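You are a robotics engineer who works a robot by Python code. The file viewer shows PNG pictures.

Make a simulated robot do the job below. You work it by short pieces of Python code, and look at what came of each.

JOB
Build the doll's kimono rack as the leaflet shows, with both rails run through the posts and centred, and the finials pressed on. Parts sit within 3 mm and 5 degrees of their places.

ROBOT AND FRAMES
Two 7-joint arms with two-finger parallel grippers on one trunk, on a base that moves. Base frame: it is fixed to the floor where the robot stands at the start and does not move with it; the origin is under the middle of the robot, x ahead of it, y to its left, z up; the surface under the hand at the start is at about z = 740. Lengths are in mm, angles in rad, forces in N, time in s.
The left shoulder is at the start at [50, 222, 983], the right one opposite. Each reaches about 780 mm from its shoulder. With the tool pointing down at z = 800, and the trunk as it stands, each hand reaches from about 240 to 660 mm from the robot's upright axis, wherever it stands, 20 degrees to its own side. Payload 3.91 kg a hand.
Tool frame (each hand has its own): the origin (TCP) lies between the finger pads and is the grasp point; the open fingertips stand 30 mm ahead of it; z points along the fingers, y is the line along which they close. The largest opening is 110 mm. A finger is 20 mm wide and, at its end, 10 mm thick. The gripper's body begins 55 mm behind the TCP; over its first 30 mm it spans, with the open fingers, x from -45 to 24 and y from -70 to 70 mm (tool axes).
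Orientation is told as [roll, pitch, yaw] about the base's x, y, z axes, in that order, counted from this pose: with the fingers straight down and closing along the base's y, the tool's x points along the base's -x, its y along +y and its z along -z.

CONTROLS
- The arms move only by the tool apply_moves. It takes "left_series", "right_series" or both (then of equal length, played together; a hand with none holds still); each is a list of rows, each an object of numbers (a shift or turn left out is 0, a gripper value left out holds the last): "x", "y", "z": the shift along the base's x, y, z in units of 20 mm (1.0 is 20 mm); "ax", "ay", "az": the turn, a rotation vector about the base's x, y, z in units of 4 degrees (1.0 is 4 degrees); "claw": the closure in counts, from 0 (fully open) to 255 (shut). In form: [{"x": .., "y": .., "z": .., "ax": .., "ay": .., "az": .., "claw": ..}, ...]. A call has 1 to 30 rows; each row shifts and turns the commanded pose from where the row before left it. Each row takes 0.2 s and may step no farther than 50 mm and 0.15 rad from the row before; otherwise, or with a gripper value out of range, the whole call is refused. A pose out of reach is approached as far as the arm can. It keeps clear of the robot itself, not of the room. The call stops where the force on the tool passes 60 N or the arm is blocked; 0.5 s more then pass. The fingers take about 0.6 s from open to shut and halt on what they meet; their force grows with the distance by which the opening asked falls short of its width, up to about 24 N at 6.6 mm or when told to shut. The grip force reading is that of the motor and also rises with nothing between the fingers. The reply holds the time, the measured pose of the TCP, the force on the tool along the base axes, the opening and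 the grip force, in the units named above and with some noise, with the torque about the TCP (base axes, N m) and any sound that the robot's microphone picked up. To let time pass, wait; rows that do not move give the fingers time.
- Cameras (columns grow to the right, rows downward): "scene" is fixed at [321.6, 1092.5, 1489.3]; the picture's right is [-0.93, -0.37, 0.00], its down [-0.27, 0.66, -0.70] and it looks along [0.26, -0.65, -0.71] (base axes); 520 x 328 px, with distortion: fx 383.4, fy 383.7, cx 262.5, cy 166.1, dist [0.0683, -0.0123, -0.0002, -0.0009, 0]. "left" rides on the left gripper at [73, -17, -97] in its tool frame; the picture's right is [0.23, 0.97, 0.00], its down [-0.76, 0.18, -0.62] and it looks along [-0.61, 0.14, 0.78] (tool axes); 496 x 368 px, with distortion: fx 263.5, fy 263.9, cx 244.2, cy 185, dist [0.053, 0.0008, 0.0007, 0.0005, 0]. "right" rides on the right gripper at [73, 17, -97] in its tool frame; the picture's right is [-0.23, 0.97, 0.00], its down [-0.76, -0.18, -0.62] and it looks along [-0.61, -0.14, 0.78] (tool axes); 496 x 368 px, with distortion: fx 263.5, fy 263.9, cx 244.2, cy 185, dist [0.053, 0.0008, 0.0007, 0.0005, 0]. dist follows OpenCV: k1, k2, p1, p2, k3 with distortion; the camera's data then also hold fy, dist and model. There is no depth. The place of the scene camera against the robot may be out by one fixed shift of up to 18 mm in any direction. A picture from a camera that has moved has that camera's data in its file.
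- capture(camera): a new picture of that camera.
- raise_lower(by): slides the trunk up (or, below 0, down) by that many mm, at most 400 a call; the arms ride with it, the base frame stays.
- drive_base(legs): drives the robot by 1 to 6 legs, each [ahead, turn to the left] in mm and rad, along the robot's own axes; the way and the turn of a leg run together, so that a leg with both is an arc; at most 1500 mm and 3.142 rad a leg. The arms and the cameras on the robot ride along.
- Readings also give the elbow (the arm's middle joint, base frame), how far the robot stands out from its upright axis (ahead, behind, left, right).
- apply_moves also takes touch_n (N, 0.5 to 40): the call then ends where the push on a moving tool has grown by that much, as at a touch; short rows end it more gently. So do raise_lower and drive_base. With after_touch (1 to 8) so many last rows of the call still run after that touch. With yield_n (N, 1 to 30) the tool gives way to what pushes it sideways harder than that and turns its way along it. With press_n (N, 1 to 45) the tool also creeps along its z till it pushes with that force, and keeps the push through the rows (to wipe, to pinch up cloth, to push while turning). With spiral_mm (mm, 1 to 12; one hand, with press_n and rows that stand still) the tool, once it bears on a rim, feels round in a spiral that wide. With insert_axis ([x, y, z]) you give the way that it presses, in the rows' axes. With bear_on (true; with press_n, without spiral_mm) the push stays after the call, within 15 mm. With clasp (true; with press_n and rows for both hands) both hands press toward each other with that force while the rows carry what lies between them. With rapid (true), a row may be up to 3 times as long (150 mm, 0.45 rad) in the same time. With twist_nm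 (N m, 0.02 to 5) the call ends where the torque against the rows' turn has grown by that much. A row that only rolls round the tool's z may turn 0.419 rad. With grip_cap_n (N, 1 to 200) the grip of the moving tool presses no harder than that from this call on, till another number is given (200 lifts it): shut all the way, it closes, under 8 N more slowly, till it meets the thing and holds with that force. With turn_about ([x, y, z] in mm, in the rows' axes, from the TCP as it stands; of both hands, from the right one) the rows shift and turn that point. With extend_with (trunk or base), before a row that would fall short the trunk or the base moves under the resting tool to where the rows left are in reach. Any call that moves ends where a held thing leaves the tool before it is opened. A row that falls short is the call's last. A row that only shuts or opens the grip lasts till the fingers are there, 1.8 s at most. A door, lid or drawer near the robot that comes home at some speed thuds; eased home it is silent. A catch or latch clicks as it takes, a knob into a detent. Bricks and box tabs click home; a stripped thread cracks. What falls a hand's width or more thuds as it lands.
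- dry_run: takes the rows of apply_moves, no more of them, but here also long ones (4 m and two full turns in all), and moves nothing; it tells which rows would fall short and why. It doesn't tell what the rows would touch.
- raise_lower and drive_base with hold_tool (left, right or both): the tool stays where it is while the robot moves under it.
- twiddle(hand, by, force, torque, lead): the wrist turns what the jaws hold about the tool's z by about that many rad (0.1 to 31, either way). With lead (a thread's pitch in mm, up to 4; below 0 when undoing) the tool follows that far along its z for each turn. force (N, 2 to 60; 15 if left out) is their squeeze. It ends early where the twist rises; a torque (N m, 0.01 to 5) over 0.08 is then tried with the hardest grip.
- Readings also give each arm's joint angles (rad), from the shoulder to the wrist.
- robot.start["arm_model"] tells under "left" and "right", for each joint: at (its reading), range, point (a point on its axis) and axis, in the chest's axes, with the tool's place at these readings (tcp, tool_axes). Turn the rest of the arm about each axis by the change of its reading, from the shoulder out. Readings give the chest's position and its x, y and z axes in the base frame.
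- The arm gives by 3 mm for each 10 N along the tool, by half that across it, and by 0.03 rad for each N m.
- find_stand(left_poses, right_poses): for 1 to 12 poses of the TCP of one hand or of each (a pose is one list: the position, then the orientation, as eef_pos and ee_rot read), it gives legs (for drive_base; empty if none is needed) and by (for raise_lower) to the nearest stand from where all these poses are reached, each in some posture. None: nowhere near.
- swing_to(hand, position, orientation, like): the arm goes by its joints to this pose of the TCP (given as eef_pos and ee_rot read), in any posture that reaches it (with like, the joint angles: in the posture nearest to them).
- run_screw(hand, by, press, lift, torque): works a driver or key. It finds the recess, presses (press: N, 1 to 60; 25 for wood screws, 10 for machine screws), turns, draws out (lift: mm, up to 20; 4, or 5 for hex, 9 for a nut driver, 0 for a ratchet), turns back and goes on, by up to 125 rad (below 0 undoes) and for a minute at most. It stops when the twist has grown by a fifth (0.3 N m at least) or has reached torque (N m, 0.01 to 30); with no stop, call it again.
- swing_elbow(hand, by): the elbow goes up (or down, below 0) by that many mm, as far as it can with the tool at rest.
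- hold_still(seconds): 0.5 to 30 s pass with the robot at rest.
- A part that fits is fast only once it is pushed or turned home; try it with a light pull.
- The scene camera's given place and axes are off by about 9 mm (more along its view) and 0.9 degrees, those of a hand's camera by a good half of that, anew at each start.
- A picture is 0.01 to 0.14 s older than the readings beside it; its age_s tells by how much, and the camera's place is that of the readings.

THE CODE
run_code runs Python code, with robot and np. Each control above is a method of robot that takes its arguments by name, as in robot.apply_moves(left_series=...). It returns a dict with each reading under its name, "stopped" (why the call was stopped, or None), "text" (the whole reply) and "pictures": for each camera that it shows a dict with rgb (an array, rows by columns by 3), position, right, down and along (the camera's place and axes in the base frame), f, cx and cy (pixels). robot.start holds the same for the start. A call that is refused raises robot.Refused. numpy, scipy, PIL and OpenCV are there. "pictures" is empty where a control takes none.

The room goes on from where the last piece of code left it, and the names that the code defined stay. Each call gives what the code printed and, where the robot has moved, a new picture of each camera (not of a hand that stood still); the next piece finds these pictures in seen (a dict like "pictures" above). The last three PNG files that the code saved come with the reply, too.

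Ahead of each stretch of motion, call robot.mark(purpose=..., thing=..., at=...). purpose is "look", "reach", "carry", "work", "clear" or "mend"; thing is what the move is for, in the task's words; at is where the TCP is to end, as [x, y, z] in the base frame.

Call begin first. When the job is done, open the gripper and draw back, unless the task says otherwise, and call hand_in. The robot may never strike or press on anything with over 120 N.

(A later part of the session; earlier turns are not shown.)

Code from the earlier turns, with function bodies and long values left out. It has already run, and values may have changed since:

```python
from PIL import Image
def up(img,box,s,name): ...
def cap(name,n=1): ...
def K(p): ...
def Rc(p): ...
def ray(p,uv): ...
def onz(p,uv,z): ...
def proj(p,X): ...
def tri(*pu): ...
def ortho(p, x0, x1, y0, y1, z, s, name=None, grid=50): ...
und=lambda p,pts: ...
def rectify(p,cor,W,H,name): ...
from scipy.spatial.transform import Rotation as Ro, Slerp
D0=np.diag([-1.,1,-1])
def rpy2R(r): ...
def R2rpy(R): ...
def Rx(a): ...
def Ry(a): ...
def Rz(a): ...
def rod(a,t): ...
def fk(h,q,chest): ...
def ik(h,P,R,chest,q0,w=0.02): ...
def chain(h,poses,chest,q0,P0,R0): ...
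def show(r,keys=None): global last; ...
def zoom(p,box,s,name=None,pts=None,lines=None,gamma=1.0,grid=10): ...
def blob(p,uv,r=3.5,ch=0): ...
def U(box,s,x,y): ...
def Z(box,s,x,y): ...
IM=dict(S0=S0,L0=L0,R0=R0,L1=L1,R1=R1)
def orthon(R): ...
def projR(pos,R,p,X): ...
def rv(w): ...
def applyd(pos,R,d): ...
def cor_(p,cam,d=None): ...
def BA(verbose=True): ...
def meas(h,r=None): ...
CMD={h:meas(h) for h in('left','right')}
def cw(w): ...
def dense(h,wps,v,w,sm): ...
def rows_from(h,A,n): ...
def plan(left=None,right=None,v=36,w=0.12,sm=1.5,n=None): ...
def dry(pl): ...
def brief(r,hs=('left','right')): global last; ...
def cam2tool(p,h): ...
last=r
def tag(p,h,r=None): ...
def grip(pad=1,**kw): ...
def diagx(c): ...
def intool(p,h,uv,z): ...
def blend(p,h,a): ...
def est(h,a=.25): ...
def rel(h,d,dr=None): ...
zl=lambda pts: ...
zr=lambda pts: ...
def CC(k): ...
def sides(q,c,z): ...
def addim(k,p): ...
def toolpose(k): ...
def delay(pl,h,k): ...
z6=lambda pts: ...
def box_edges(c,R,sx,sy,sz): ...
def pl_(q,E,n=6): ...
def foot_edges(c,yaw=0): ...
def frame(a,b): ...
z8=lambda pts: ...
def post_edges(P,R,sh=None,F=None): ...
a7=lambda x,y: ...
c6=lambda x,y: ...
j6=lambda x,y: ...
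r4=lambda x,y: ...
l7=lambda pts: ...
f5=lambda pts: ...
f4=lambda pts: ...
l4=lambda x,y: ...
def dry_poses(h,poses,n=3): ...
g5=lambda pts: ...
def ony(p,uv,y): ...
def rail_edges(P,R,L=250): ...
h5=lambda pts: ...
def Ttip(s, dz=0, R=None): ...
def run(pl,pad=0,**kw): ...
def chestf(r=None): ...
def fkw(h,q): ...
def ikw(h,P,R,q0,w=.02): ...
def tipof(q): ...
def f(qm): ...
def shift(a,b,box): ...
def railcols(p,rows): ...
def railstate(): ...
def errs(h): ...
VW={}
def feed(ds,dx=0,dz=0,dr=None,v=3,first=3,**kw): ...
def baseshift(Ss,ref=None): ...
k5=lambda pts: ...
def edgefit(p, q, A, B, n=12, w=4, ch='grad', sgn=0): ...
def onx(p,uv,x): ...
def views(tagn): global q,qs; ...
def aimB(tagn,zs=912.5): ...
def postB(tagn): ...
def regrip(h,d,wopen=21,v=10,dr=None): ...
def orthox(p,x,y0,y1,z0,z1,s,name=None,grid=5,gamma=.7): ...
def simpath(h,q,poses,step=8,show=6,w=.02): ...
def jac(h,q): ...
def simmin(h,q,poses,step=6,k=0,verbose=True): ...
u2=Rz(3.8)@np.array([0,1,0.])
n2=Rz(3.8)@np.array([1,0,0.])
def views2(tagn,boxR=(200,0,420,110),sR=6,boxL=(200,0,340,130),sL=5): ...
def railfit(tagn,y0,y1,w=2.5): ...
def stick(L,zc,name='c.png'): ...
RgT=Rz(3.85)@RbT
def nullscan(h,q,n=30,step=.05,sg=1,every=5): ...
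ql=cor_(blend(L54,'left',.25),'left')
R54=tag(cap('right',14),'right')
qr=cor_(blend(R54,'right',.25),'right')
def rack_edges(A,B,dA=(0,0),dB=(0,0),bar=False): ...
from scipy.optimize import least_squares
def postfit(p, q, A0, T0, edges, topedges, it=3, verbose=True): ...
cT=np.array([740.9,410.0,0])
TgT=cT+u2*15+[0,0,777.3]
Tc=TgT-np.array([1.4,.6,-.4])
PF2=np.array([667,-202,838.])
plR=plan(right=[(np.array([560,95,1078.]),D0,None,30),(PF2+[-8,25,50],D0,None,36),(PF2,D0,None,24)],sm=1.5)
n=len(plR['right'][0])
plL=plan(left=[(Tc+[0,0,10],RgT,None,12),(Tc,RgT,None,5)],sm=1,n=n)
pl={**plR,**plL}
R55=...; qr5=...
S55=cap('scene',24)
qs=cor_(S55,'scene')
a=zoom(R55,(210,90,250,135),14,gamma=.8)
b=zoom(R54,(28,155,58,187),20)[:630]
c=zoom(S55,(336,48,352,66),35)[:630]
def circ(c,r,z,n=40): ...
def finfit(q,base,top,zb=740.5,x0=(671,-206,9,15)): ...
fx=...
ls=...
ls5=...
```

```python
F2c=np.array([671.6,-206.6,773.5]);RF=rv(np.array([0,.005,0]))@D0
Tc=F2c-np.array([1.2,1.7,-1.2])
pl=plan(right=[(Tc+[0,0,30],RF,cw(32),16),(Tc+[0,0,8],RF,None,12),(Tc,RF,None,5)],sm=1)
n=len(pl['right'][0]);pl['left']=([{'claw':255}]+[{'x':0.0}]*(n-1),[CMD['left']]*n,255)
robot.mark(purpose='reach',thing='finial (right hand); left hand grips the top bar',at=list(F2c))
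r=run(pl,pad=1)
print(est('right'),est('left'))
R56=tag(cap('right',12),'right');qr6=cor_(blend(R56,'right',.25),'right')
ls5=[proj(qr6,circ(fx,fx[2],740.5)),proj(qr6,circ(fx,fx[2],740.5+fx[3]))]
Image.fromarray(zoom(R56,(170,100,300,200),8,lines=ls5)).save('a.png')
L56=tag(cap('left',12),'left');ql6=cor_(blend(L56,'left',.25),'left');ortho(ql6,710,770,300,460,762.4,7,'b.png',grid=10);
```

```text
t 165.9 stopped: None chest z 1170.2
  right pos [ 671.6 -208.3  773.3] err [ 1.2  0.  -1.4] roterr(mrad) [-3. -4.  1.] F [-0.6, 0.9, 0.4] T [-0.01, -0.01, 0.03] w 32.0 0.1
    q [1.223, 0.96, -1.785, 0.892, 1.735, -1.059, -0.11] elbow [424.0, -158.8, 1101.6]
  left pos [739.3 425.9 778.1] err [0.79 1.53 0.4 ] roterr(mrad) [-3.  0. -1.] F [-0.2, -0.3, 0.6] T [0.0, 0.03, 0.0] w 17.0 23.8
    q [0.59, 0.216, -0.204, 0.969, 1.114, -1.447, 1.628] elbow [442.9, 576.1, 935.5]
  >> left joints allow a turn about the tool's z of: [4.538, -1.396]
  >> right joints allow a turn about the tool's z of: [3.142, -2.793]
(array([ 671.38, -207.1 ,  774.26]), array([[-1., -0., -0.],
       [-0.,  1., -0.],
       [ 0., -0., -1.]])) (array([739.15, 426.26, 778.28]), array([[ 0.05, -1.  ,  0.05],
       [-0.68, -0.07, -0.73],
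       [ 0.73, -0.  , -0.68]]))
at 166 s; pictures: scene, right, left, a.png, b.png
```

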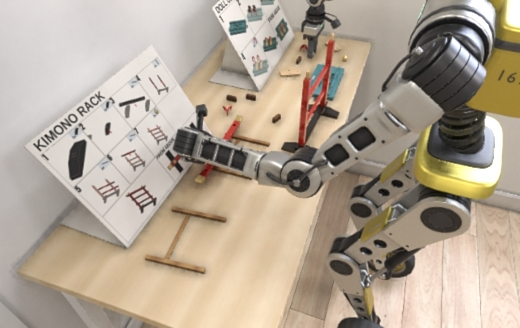

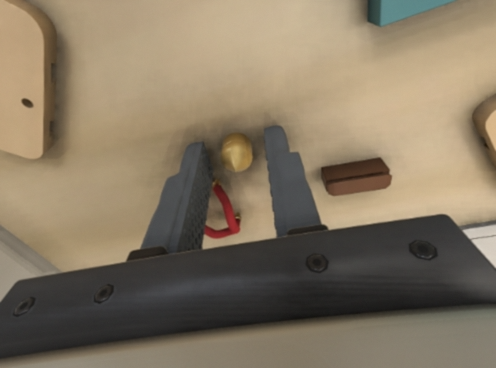

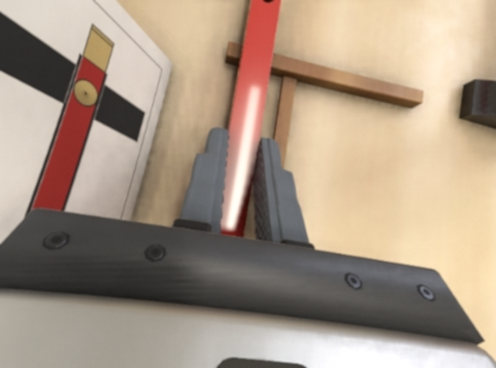

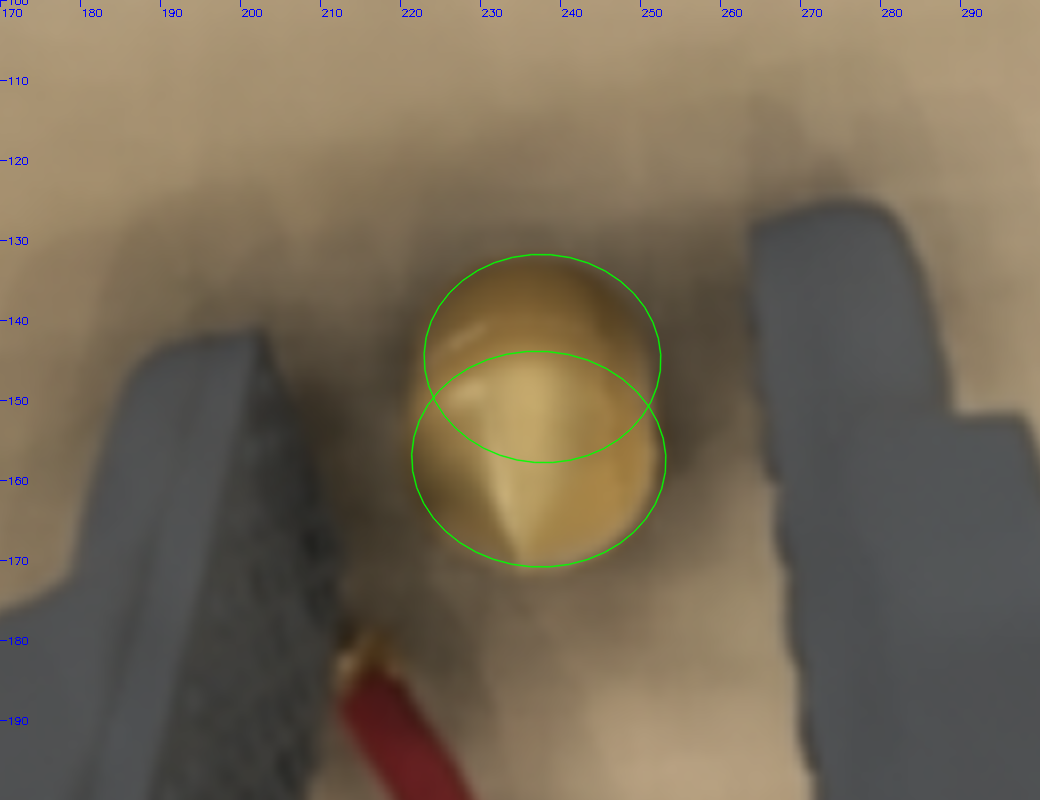

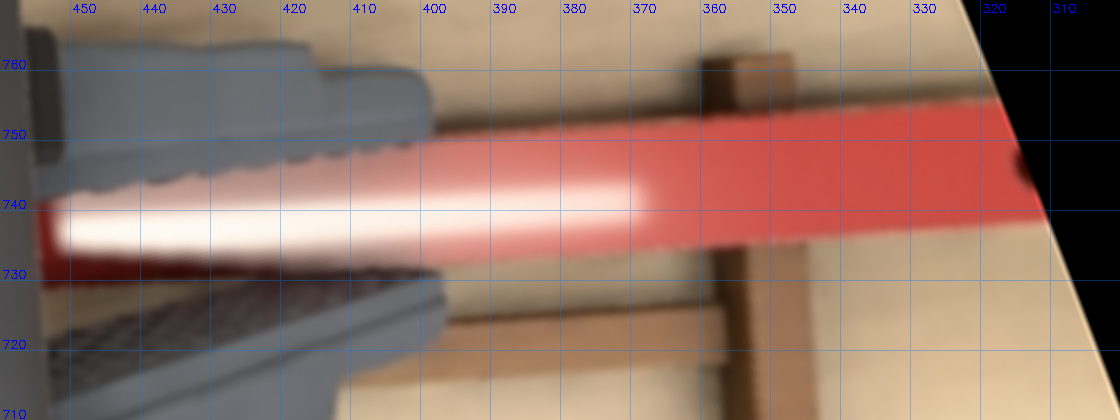

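```python
Pl,Rl=est('left');cfs=[]
for off in(9,-9):
    pts=edgefit(L56,ql6,cT+[0,0,762.2]-u2*18+n2*off,cT+[0,0,762.2]-u2*88+n2*off,w=2.5,n=14);X=np.array([onz(ql6,u,762.2) for u in pts]);cf=np.polyfit(X[:,1]-410,X[:,0],1);print(off,np.degrees(-cf[0]).round(2),cf[1].round(2));cfs.append(cf)
cf=np.mean(cfs,0);ub=np.array([cf[0],1,0]);ub/=np.linalg.norm(ub)
hB=np.array([np.polyval(cf,310.2-410),310.2,762.2]);cb=hB+ub*100
BAR_c=Rl.T@(cb-Pl);BAR_F=Rl.T@np.c_[np.cross(ub,[0,0,1]),ub,[0,0,1]];print(cb,BAR_c,'\n',BAR_F)
r=grip(right=255,pad=1)
Pr,Rr_=est('right');R57=tag(cap('right',12),'right');qr7=cor_(blend(R57,'right',.25),'right');print(Pr)
FIN_z=Pr[2]-740.5
ls5=[proj(qr7,circ([671.6,Pr[1]],8.3,740.5)),proj(qr7,circ([671.6,Pr[1]],8.3,754))]
Image.fromarray(zoom(R57,(190,110,280,190),9,lines=ls5)).save('a.png')
if 14<r['right_gripper_width']<19:
    robot.mark(purpose='carry',thing='top bar and finial, lifted',at=list(Pl+[0,0,62]))
    r=robot.raise_lower(by=62)
    for h in('left','right'): CMD[h]=(CMD[h][0]+[0,0,62],CMD[h][1])
    brief(r)
```

```text
9 3.95 749.77
-9 4.2 731.16
[740.47 409.95 762.2 ] [-0.67 -0.21 22.93] 
 [[-0.   -0.68  0.73]
 [-1.    0.   -0.  ]
 [-0.   -0.73 -0.68]]
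t 166.7 stopped: None chest z 1170.2
  right pos [ 671.5 -208.3  773.2] err [ 1.1  0.  -1.5] roterr(mrad) [-3. -4.  1.] F [-0.1, 0.4, -0.1] T [-0.01, 0.0, 0.01] w 16.2 24.1
    q [1.223, 0.96, -1.785, 0.892, 1.735, -1.059, -0.11] elbow [424.0, -158.8, 1101.6]
  >> left_mean force: [-0.22, 0.09, 0.41]
  >> right_mean force: [0.08, -0.1, 0.18]
  >> right joints allow a turn about the tool's z of: [3.142, -2.793]
[ 671.35 -207.1   774.16]
t 168.1 stopped: None chest z 1230.5
  left pos [738.9 424.6 839.4] err [ 0.39  0.23 -0.3 ] roterr(mrad) [-2.  3. -3.] F [-0.4, -0.5, -0.6] T [0.01, -0.01, -0.01] w 17.0 23.6
    q [0.59, 0.218, -0.208, 0.972, 1.117, -1.449, 1.634] elbow [440.8, 576.2, 999.1]
  right pos [ 672.1 -206.2  835.6] err [ 1.7  2.1 -1.1] roterr(mrad) [-3. -2.  1.] F [0.7, -0.8, -0.5] T [0.01, 0.0, 0.0] w 16.2 24.6
    q [1.246, 0.962, -1.826, 0.901, 1.756, -1.051, -0.108] elbow [423.2, -156.7, 1167.7]
at 168 s; pictures: scene, right, left, a.png
```

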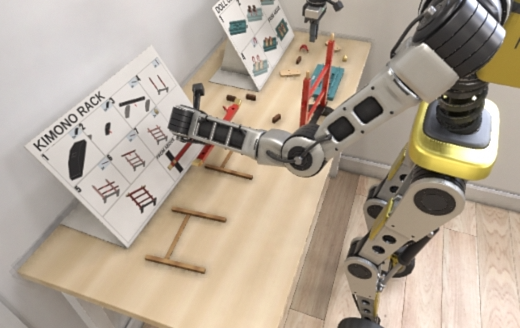

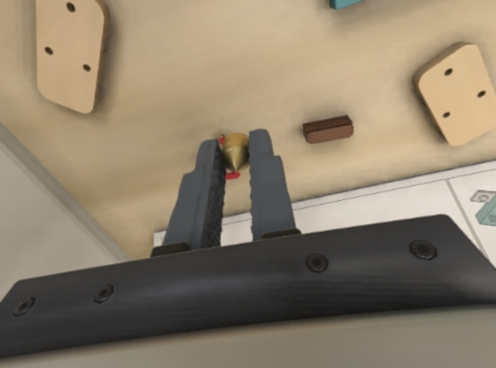

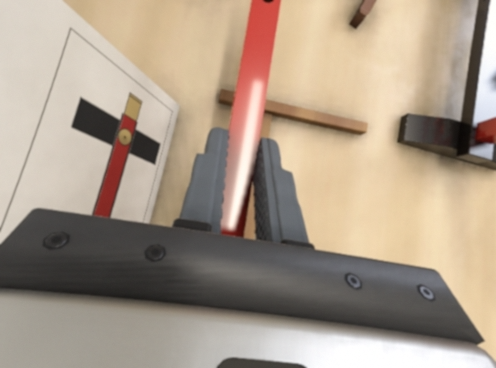

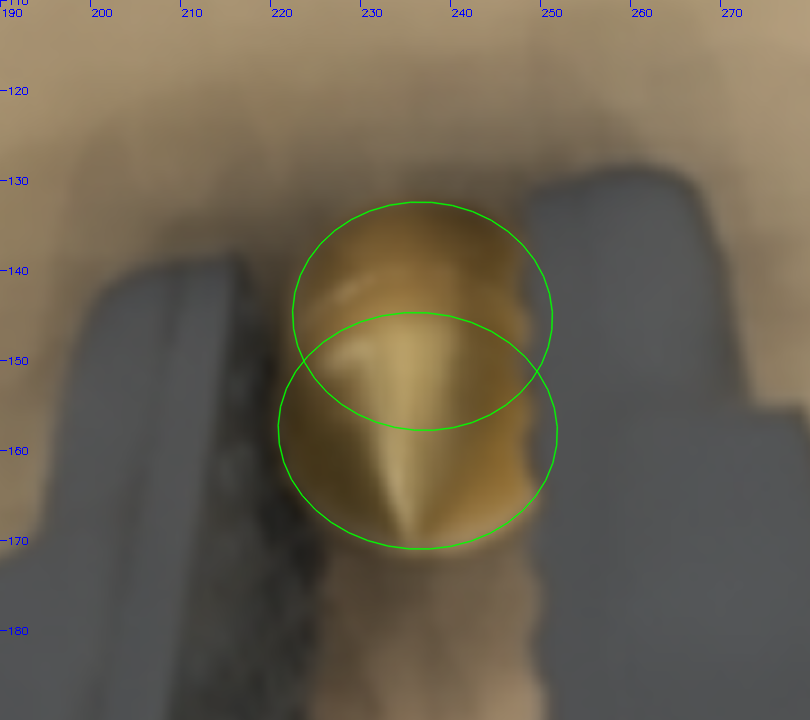

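```python
def Tbar(hB,tilt,yaw):
    # hB: centre of hole B on the bar's top face; tilt (deg): A end higher; yaw (rad): dx/dy of the bar
    u=np.array([yaw,1,np.tan(np.radians(tilt))]);u/=np.linalg.norm(u);x=np.cross(u,[0,0,1]);x/=np.linalg.norm(x);W=np.c_[x,u,np.cross(x,u)]
    R=W@BAR_F.T;return np.array(hB,float)+u*100-R@BAR_c,R
def barstate():
    Pl,Rl=est('left');W=Rl@BAR_F;c=Pl+Rl@BAR_c;hB,hA=c-100*W[:,1],c+100*W[:,1]
    print('top hole B',hB,'A',hA,'| bottom B',hB-12*W[:,2],'A',hA-12*W[:,2],'roll mrad',round(W[2,0]*1000,1));return c,W
def bar_edges(c,W):
    E=box_edges(c-6*W[:,2],W,18,244,12)
    for s in(-100,100):
        t=np.linspace(0,2*np.pi,13);Pc=c+s*W[:,1]+4.5*(np.outer(np.cos(t),W[:,0])+np.outer(np.sin(t),W[:,1]));E+=[(Pc[i],Pc[i+1]) for i in range(12)]
    return E
Pb,Rb=Tbar([529.8,116.4,1029],2,.006)
P,R=CMD['left'];a=Ro.from_matrix(Rb@R.T).as_rotvec()
Pw=np.array([543,108,1097.])
Pr,Rr_=CMD['right']
pl=plan(left=[(np.array([690,375,985.]),rv(a*.5)@R,None,32),(np.array([595,280,1058.]),Rb,None,30),(Pb+[0,0,6],Rb,None,20),(Pb,Rb,None,6)],
        right=[(Pr+[-10,15,70],D0,None,26),(np.array([570,20,1085.]),D0,None,32),(Pw,D0,None,20)],sm=1.5)
for a_,b_ in zip(pl['left'][1],pl['right'][1]): print(a_[0].round(),(a_[0]+a_[1]@(BAR_c-146*BAR_F[:,1]-12*BAR_F[:,2])).round(),b_[0].round())
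o=simmin('left',last['left_joint angles'],pl['left'][1][3::4]+[pl['left'][1][-1]])
o=simmin('right',last['right_joint angles'],pl['right'][1][3::4]+[pl['right'][1][-1]])
dry(pl)
```

```text
[738. 424. 841.] [750. 262. 812.] [ 670. -208.  838.]
[734. 420. 852.] [746. 258. 823.] [ 669. -206.  850.]
[727. 412. 875.] [737. 250. 846.] [ 665. -201.  873.]
[718. 403. 901.] [727. 242. 871.] [ 661. -194.  897.]
[709. 394. 928.] [717. 233. 898.] [ 654. -178.  919.]
[700. 386. 954.] [707. 224. 923.] [ 645. -156.  938.]
[690. 375. 978.] [696. 214. 947.] [ 635. -133.  957.]
[676. 361. 995.] [681. 200. 964.] [ 625. -110.  976.]
[ 659.  344. 1009.] [663. 183. 977.] [616. -88. 995.]
[ 643.  328. 1021.] [645. 166. 989.] [ 606.  -65. 1014.]
[ 626.  311. 1034.] [ 627.  149. 1001.] [ 596.  -42. 1033.]
[ 609.  294. 1047.] [ 609.  132. 1014.] [ 587.  -19. 1052.]
[ 593.  279. 1056.] [ 592.  118. 1022.] [ 577.    4. 1071.]
[ 578.  267. 1057.] [ 577.  106. 1023.] [ 569.   25. 1084.]
[ 563.  257. 1057.] [ 562.   95. 1023.] [ 563.   44. 1088.]
[ 548.  246. 1056.] [ 548.   84. 1022.] [ 557.   63. 1091.]
[ 536.  236. 1055.] [ 535.   75. 1021.] [ 551.   81. 1093.]
[ 531.  232. 1052.] [ 530.   71. 1018.] [ 546.   98. 1096.]
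[ 530.  232. 1049.] [ 530.   71. 1016.] [ 543.  107. 1097.]
[ 530.  232. 1049.] [ 530.   71. 1015.] [ 543.  108. 1097.]
  -> [718. 403. 901.] [ 0.53  0.23 -0.22  1.3   1.1  -1.56  1.87] elbow [428. 582. 990.] wrist [ 711.  541. 1032.] margin 0.44 q2max 0.23
  -> [676. 361. 995.] [ 0.54  0.2  -0.24  1.67  1.1  -1.73  2.21] elbow [431. 573. 989.] wrist [ 673.  498. 1127.] margin 0.27 q2max 0.23
  -> [ 609.  294. 1047.] [ 0.53  0.09 -0.36  1.95  1.04 -1.83  2.51] elbow [429. 537. 983.] wrist [ 609.  429. 1181.] margin 0.18 q2max 0.2
  -> [ 548.  246. 1056.] [ 0.46  0.   -0.51  2.12  0.92 -1.83  2.68] elbow [411. 509. 972.] wrist [ 550.  380. 1190.] margin 0.17 q2max 0.08
  -> [ 530.  232. 1049.] [ 0.42 -0.01 -0.57  2.15  0.87 -1.81  2.71] elbow [400. 504. 966.] wrist [ 532.  367. 1183.] margin 0.18 q2max -0.0
  -> [ 530.  232. 1049.] [ 0.42 -0.01 -0.57  2.15  0.87 -1.81  2.71] elbow [400. 504. 966.] wrist [ 532.  367. 1183.] margin 0.19 q2max -0.01
  -> [ 661. -194.  897.] [ 1.4   1.11 -1.84  1.17  1.67 -1.16  0.04] elbow [ 396. -184. 1200.] wrist [ 661. -194. 1087.] margin 0.73 q2max 1.11
  -> [ 625. -110.  976.] [ 1.6   1.26 -1.81  1.68  1.55 -1.35  0.4 ] elbow [ 359. -202. 1228.] wrist [ 625. -110. 1166.] margin 0.65 q2max 1.26
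  -> [ 587.  -19. 1052.] [ 1.74  1.24 -1.73  2.02  1.62 -1.55  0.75] elbow [ 362. -201. 1247.] wrist [ 586.  -19. 1242.] margin 0.46 q2max 1.27
  -> [ 557.   63. 1091.] [ 1.82  1.08 -1.67  2.18  1.74 -1.61  1.07] elbow [ 401. -180. 1267.] wrist [ 557.   63. 1281.] margin 0.34 q2max 1.23
  -> [ 543.  108. 1097.] [ 1.83  0.95 -1.65  2.22  1.77 -1.59  1.24] elbow [ 431. -158. 1278.] wrist [ 543.  108. 1287.] margin 0.29 q2max 1.07
  -> [ 543.  108. 1097.] [ 1.83  0.95 -1.65  2.22  1.77 -1.59  1.24] elbow [ 431. -158. 1278.] wrist [ 543.  108. 1287.] margin 0.29 q2max 0.95
20 rows: every row is in reach
at 168 s; pictures: scene
```

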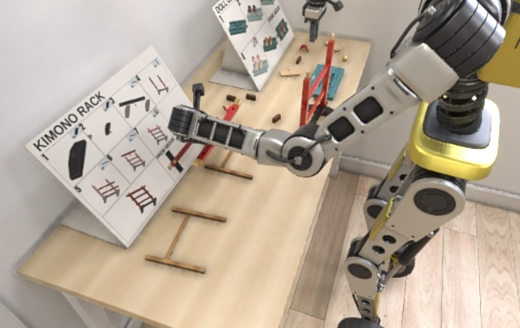

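```python
Pw=np.array([543,108,1102.])
pl=plan(left=[(np.array([690,375,985.]),rv(a*.5)@R,None,32),(np.array([595,280,1057.]),Rb,None,30),(Pb+[0,0,5],Rb,None,20),(Pb,Rb,None,6)],
        right=[(Pr+[-10,15,70],D0,None,26),(np.array([570,10,1098.]),D0,None,32),(Pw,D0,None,20)],sm=1.5)
robot.mark(purpose='carry',thing='top bar to the pins; finial waits above the far post',at=list(Pb))
r=run(pl,pad=2)
def viewsB(tagn,box=(170,0,400,160),s=5):
    global qr,qs,ql
    Rr=tag(cap('right',12),'right');Ss=cap('scene',20);Ll=tag(cap('left',8),'left');VW[tagn]=(Ss,Rr,Ll)
    qr=cor_(blend(Rr,'right',.25),'right');qs=cor_(Ss,'scene');ql=cor_(blend(Ll,'left',.25),'left')
    c,W=barstate();E=bar_edges(c,W)
    def L(q,E):
        ls=[l[(np.abs(l-250)<420).all(1)] for l in pl_(q,E,12)];return [l for l in ls if len(l)>1]
    Image.fromarray(np.vstack([zoom(Rr,box,s),zoom(Rr,box,s,lines=L(qr,E))])).save('a.png')
    Image.fromarray(np.hstack([zoom(Ss,(285,15,350,110),9),zoom(Ss,(285,15,350,110),9,lines=L(qs,E))])).save('b.png')
viewsB(58)
```

```text
t 172.7 stopped: None chest z 1231.7
  left pos [ 531.   232.7 1049.3] err [0.66 0.57 0.17] roterr(mrad) [-5. -2.  2.] F [-0.3, -0.1, -0.8] T [-0.01, 0.01, 0.02] w 17.0 24.1
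    q [0.44, 0.033, -0.593, 2.157, 0.904, -1.768, 2.73] elbow [405.6, 519.0, 971.1]
  right pos [ 543.4  110.  1100.9] err [ 0.4  2.  -1.1] roterr(mrad) [ 1. -6.  5.] F [-0.4, 0.1, -0.2] T [0.01, 0.02, -0.01] w 16.2 23.9
    q [1.826, 0.949, -1.625, 2.22, 1.775, -1.6, 1.248] elbow [435.8, -157.5, 1277.9]
  >> left_mean force: [-0.36, -0.12, -0.16]
  >> right_mean force: [-0.25, -0.17, -0.03]
  >> left joints allow a turn about the tool's z of: [6.109, -0.349]
  >> right joints allow a turn about the tool's z of: [1.745, -4.189]
top hole B [ 531.18  117.56 1029.86] A [ 532.33  317.47 1035.74] | bottom B [ 531.24  117.92 1017.87] A [ 532.39  317.83 1023.75] roll mrad 4.7
at 173 s; pictures: scene, right, left, a.png, b.png
```

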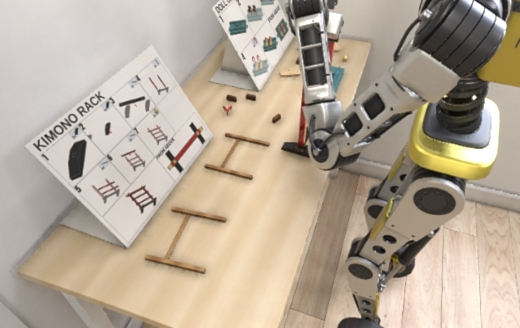

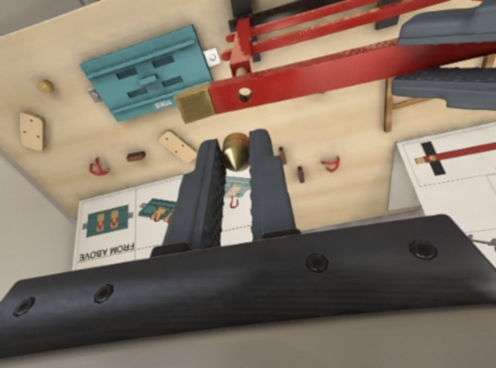

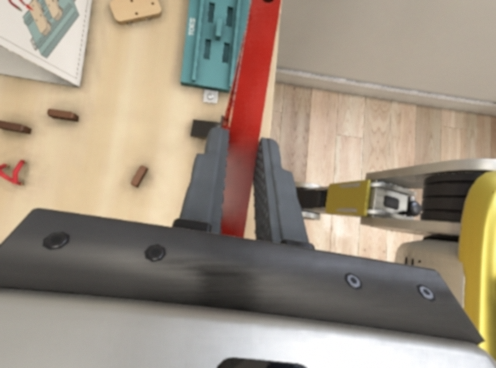

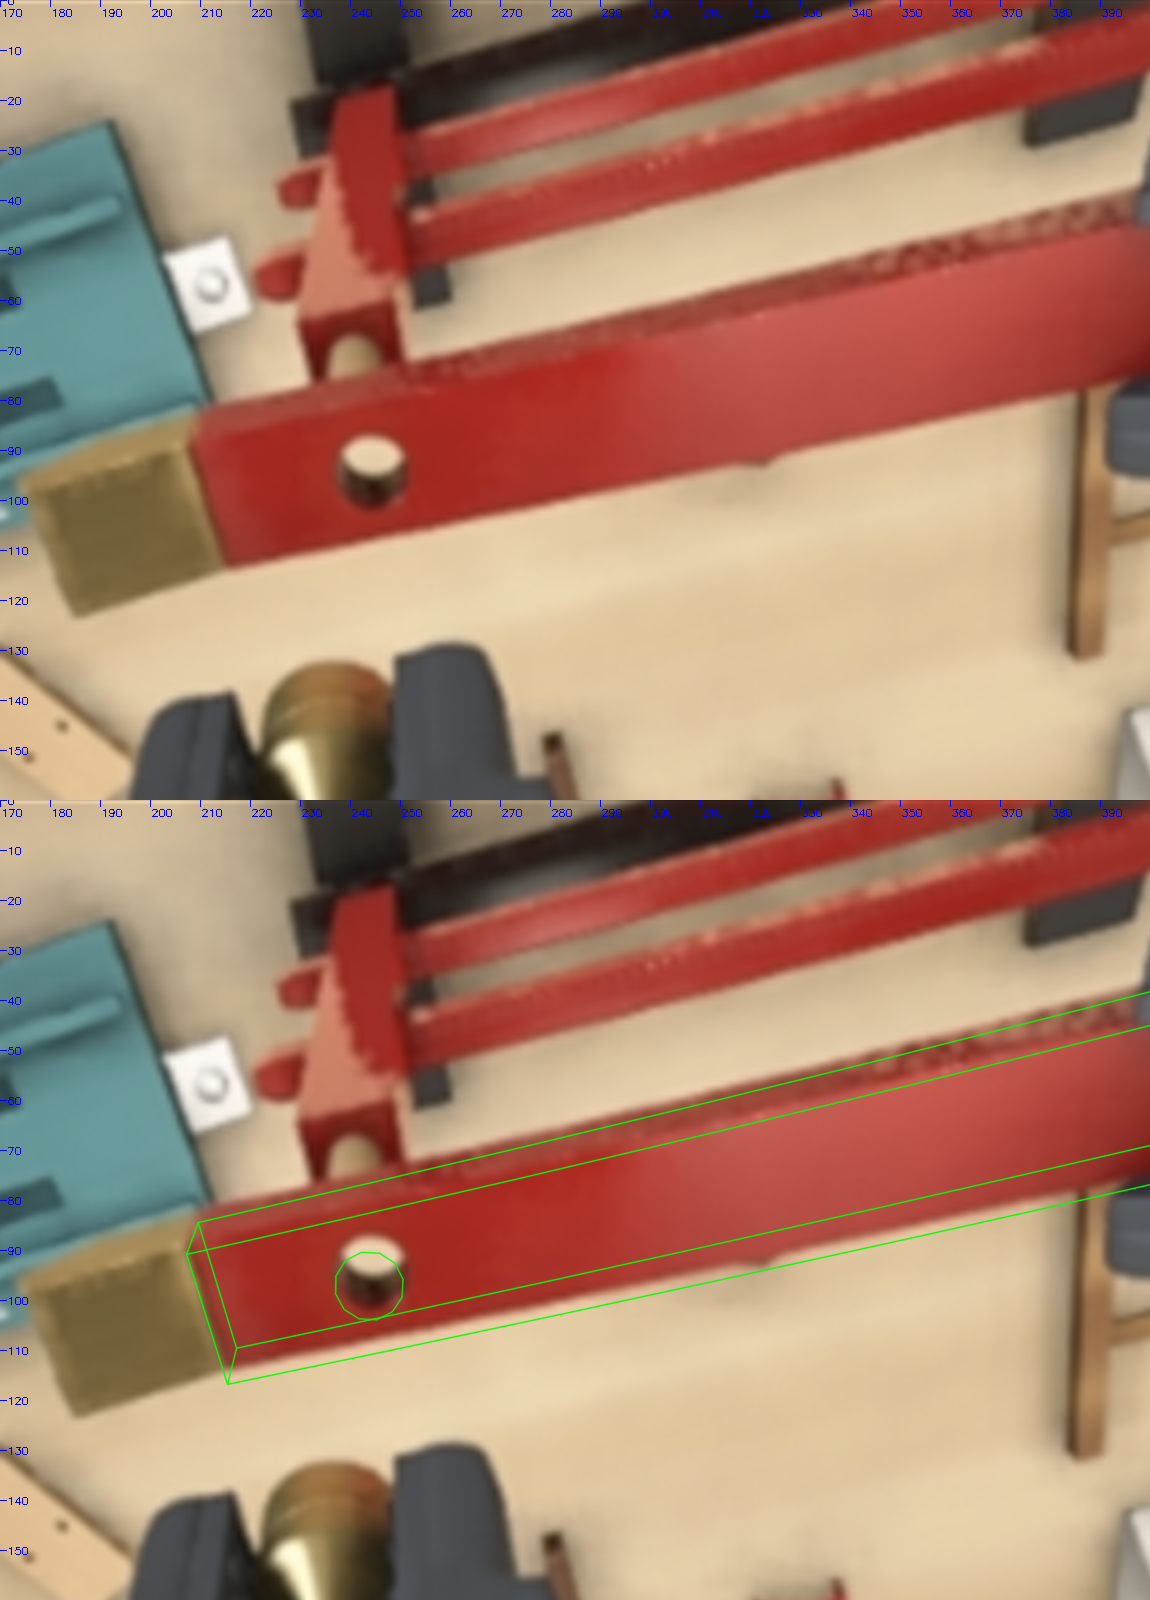

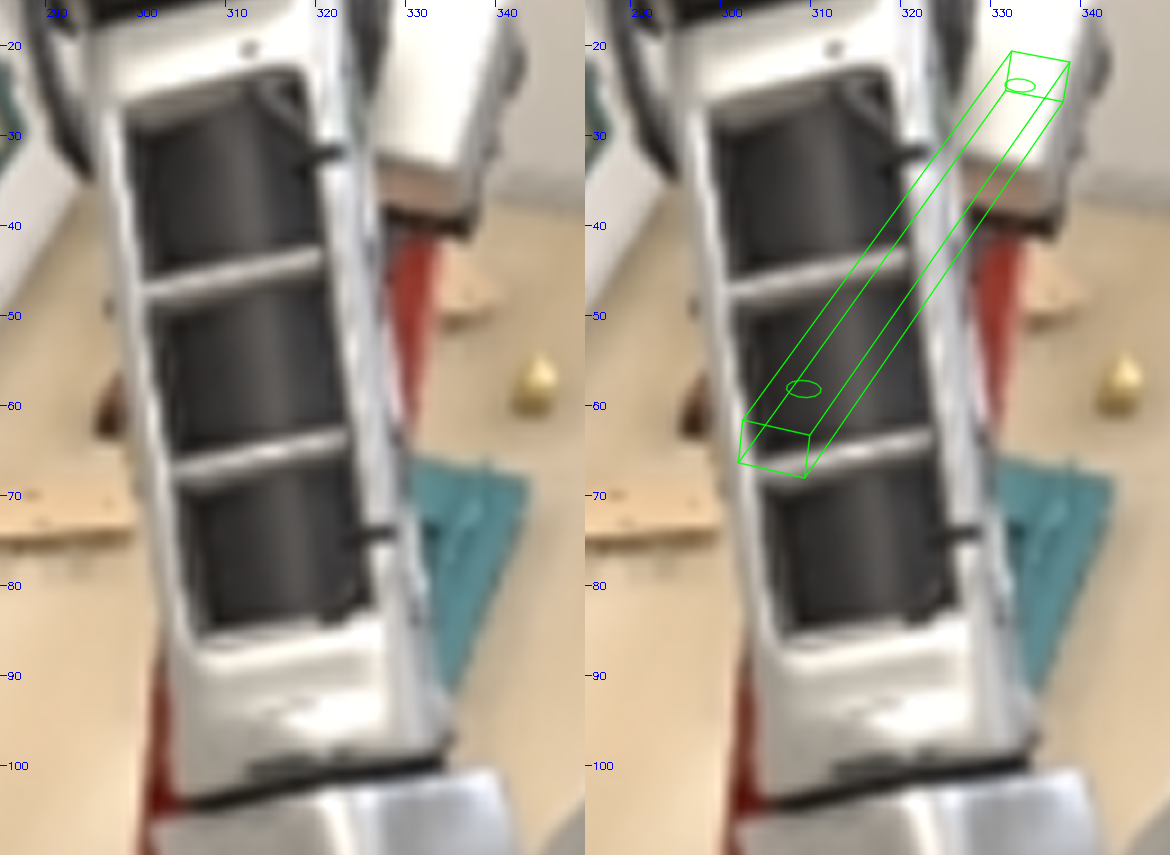

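```python
Ss,Rr,Ll=VW[58]
print('cam',qr['position'])
xB=postfit(Rr,qr,[529.8,119],[529.8,116.3],[(-1,-1,780,815),(-1,-1,855,890),(-1,-1,935,975),(-1,1,780,815),(-1,1,940,975)],[((-1,-.6,772.3),(-1,.6,772.3)),((-1,-.6,982.3),(-1,.6,982.3)),((-.7,-1,982.3),(.2,-1,982.3)),((-.7,1,982.3),(.2,1,982.3))])
c,W=barstate()
def linefit(p,q,A,B,w=2.5,n=16):
    pts=edgefit(p,q,A,B,w=w,n=n);zs=np.linspace(A[2],B[2],len(pts));X=np.array([onz(q,u,z) for u,z in zip(pts,zs)]);cf=np.polyfit(X[:,1],X[:,0],1);return cf,np.std(np.polyval(cf,X[:,1])-X[:,0])
for nm,dx,dz in(('bar far top',9,0),('bar near bottom',-9,-12)):
    cf,s=linefit(Rr,qr,c-92*W[:,1]+(dx-1.5)*W[:,0]+dz*W[:,2],c-15*W[:,1]+(dx-.8)*W[:,0]+dz*W[:,2]);print(nm,np.polyval(cf,[117,217,317])-dx,s.round(2))
for nm,dx,z in(('upper far top',4,917.9),('upper near bottom',-4,905.9),('lower far top',4,837.9)):
    cf,s=linefit(Rr,qr,np.array([530+dx,145,z]),np.array([531+dx,275 if z>900 else 250,z]),w=2);print(nm,np.polyval(cf,[117,217,317])-dx,s.round(2))
print('hole top',onz(qr,(244.4,94.2),(c-100*W[:,1])[2]),[onz(qr,u,(c-100*W[:,1])[2]).round(1) for u in((244.4,87.2),(244.4,101.4),(237.4,94.2),(251.4,94.2))])
print('pin',[onz(qr,u,982.3).round(1) for u in((240.5,66.8),)],[ony(qr,u,116.5).round(1) for u in((240.5,66.8),)],[onx(qr,u,529.8).round(1) for u in((235.6,73.5),(246.2,73))])
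Image.fromarray(zoom(Rr,(218,50,268,110),20,gamma=.8)).save('a.png')
Image.fromarray(zoom(Ll,(200,0,300,140),8,gamma=.8)).save('b.png')
```

```text
cam [ 468.67  131.7  1199.7 ]
base [529.23 119.8 ] top [529.55 116.31] rms px 0.4 [np.float64(0.02), np.float64(0.19), np.float64(0.15), np.float64(-0.1), np.float64(-0.84), np.float64(0.04), np.float64(0.02), np.float64(-0.23), np.float64(0.65)]
top hole B [ 531.18  117.56 1029.86] A [ 532.33  317.47 1035.74] | bottom B [ 531.24  117.92 1017.87] A [ 532.39  317.83 1023.75] roll mrad 4.7
bar far top [529.41 530.6  531.79] 0.17
bar near bottom [529.82 530.88 531.94] 0.05
upper far top [529.53 530.03 530.52] 0.1
upper near bottom [530.01 531.17 532.32] 0.82
lower far top [529.64 529.6  529.57] 0.18
hole top [ 529.37  118.43 1029.86] [array([ 525.1,  119.4, 1029.9]), array([ 534. ,  117.4, 1029.9]), array([ 528.3,  114. , 1029.9]), array([ 530.4,  122.8, 1029.9])]
pin [array([525.2, 116.6, 982.3])] [array([525.4, 116.5, 981.4])] [array([529.8, 111.4, 979.6]), array([529.8, 120. , 985.1])]
at 173 s; pictures: a.png, b.png
```

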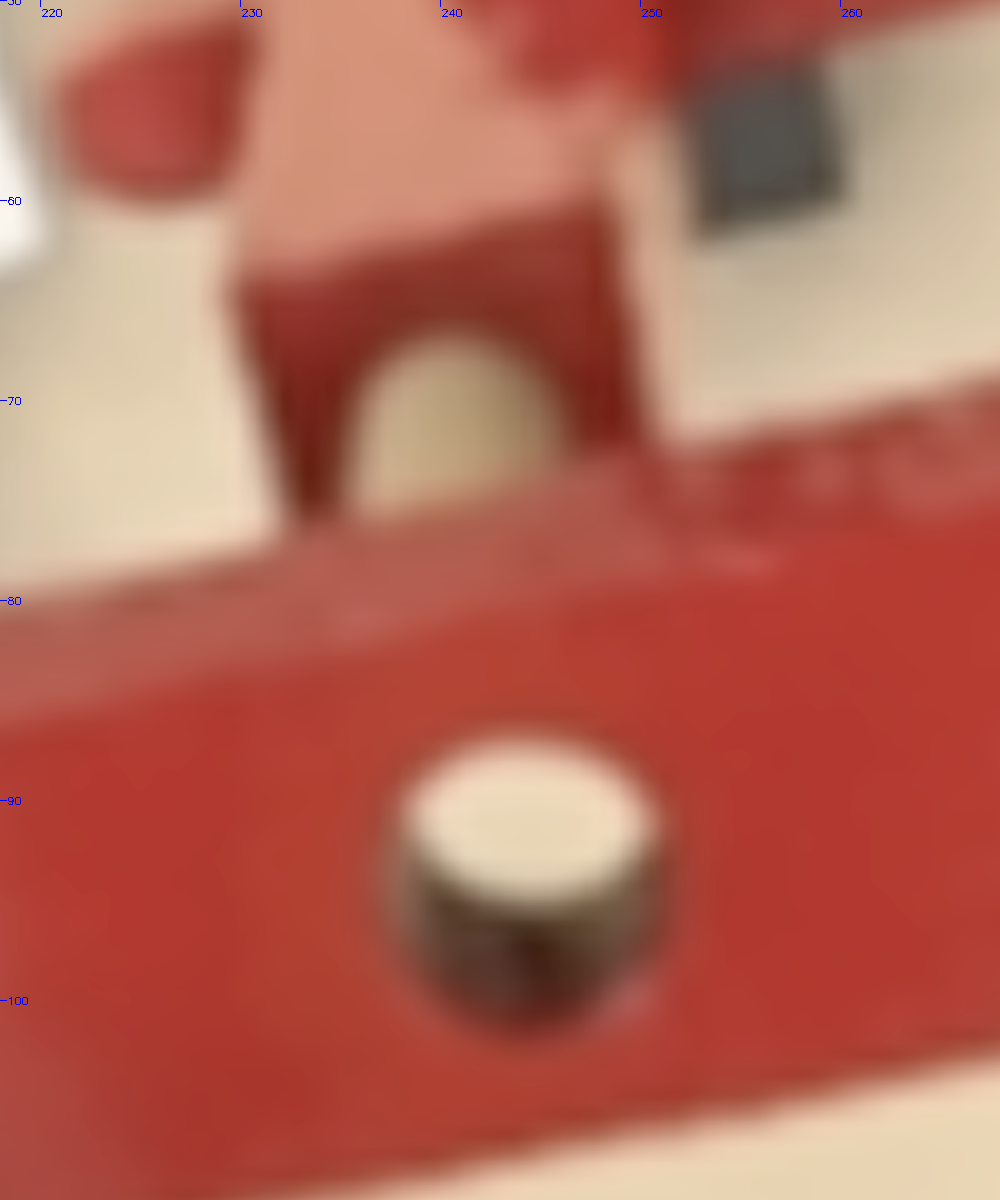

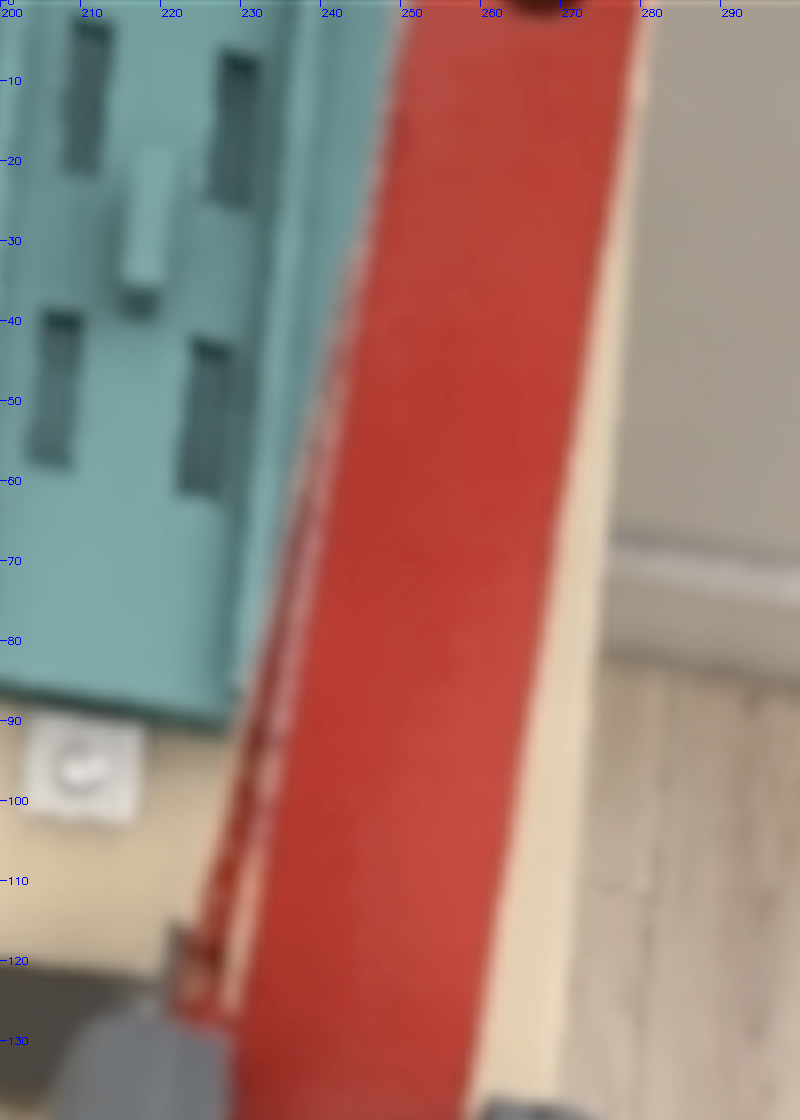

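```python
Image.fromarray(np.hstack([zoom(L56,(245,0,290,30),14),zoom(Ll,(245,0,290,30),14)])).save('a.png')
for L in(L56,Ll):
    g=L['rgb'][...,0].astype(float);print(np.round(g[:6,266:269].mean(1)))
for nm,L in(('grip',L56),('now',Ll)):
    q_=cor_(blend(L,'left',0),'left');P_,R_=cam2tool(L,'left');W_=R_@BAR_F;c_=P_+R_@BAR_c;o=[]
    for dx in(-9,):
        pts=edgefit(L,q_,c_-20*W_[:,1]+dx*W_[:,0],c_-88*W_[:,1]+dx*W_[:,0],w=2,n=14)
        X=[]
        for u in pts:
            d=ray(q_,u);t=((c_-q_['position'])@W_[:,2])/(d@W_[:,2]);X.append(W_.T@(q_['position']+t*d-c_))
        X=np.array(X);print(nm,dx,np.polyfit(X[:,1],X[:,0],1)*[1000,1])
# upper rail's far edge as the left camera sees it
for dx,z in((4,905.9),(4,917.9),(4,825.9)):
    pts=edgefit(Ll,ql,np.array([530.5+dx,135,z]),np.array([530.7+dx,175,z]),w=2.5,n=8);print(z,np.array([onz(ql,u,z) for u in pts])[:,0].round(1))
print(ql['position'])
```

```text
[ 49.  77. 129. 176. 197. 202.]
[ 49.  69. 107. 144. 161. 165.]
grip -9 [-1.78 -9.27]
now -9 [ 2.18 -8.86]
905.9 [535.6 535.9 536.  536.1 533.  533.1 533.  532.7]
917.9 [536.1 536.1 536.4 536.5 536.5 533.7 533.8 533.3]
825.9 [532.8 531.4 531.4 537.3 537.1 537.1 536.9 536.7]
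[ 547.91  252.26 1176.81]
at 173 s; pictures: a.png
```

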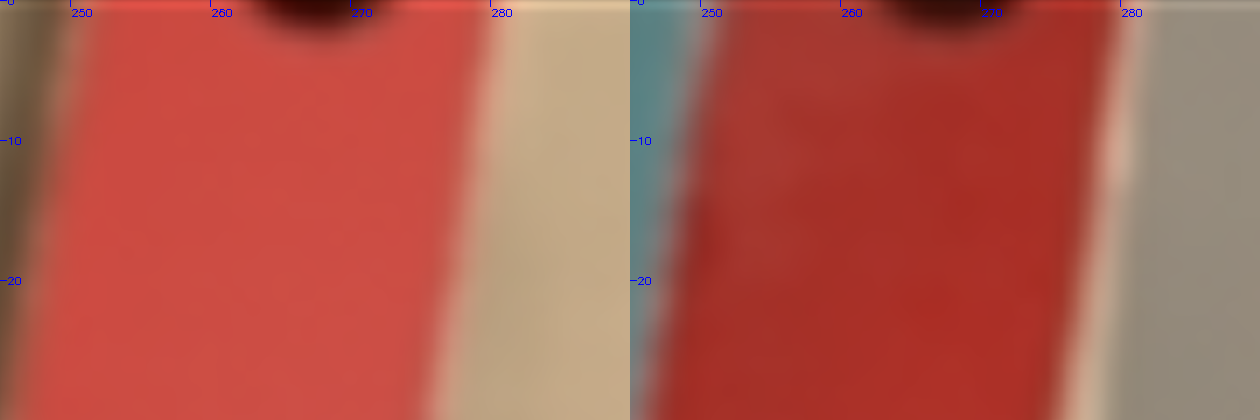

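```python
def barmove(dB,dtilt=0,dyaw=0):
    # shift of hole B, extra tilt (deg), change of dx/dy
    P,R=CMD['left'];W=R@BAR_F;hB=P+R@BAR_c-100*W[:,1]-12*W[:,2]
    dR=rv(np.array([np.radians(dtilt),0,-dyaw]));return hB+np.array(dB,float)+dR@(P-hB),dR@R
P1,R1=barmove([0,-2.9,-10],.8,-.004)
robot.mark(purpose='carry',thing='top bar onto the far pin',at=list(P1))
r=run(plan(left=[(P1,R1,None,3)],sm=.6),pad=1,touch_n=2.5)
viewsB(59,box=(200,30,300,120),s=8)
Ss,Rr,Ll=VW[59];Image.fromarray(zoom(Rr,(218,45,268,105),18,gamma=.8)).save('b.png')
```

```text
t 174.1 stopped: None chest z 1231.7
  left pos [ 529.9  229.3 1041.1] err [0.02 0.53 0.36] roterr(mrad) [-4.  4.  6.] F [-0.5, 0.1, -1.2] T [-0.01, 0.02, 0.0] w 17.0 23.4
    q [0.435, 0.031, -0.614, 2.14, 0.878, -1.761, 2.733] elbow [401.3, 517.4, 969.5]
  >> left joints allow a turn about the tool's z of: [6.109, -0.349]
top hole B [ 531.15  114.63 1019.15] A [ 530.69  314.42 1028.41] | bottom B [ 531.1   115.19 1007.17] A [ 530.64  314.97 1016.42] roll mrad -4.1
at 174 s; pictures: scene, left, a.png, b.png
```

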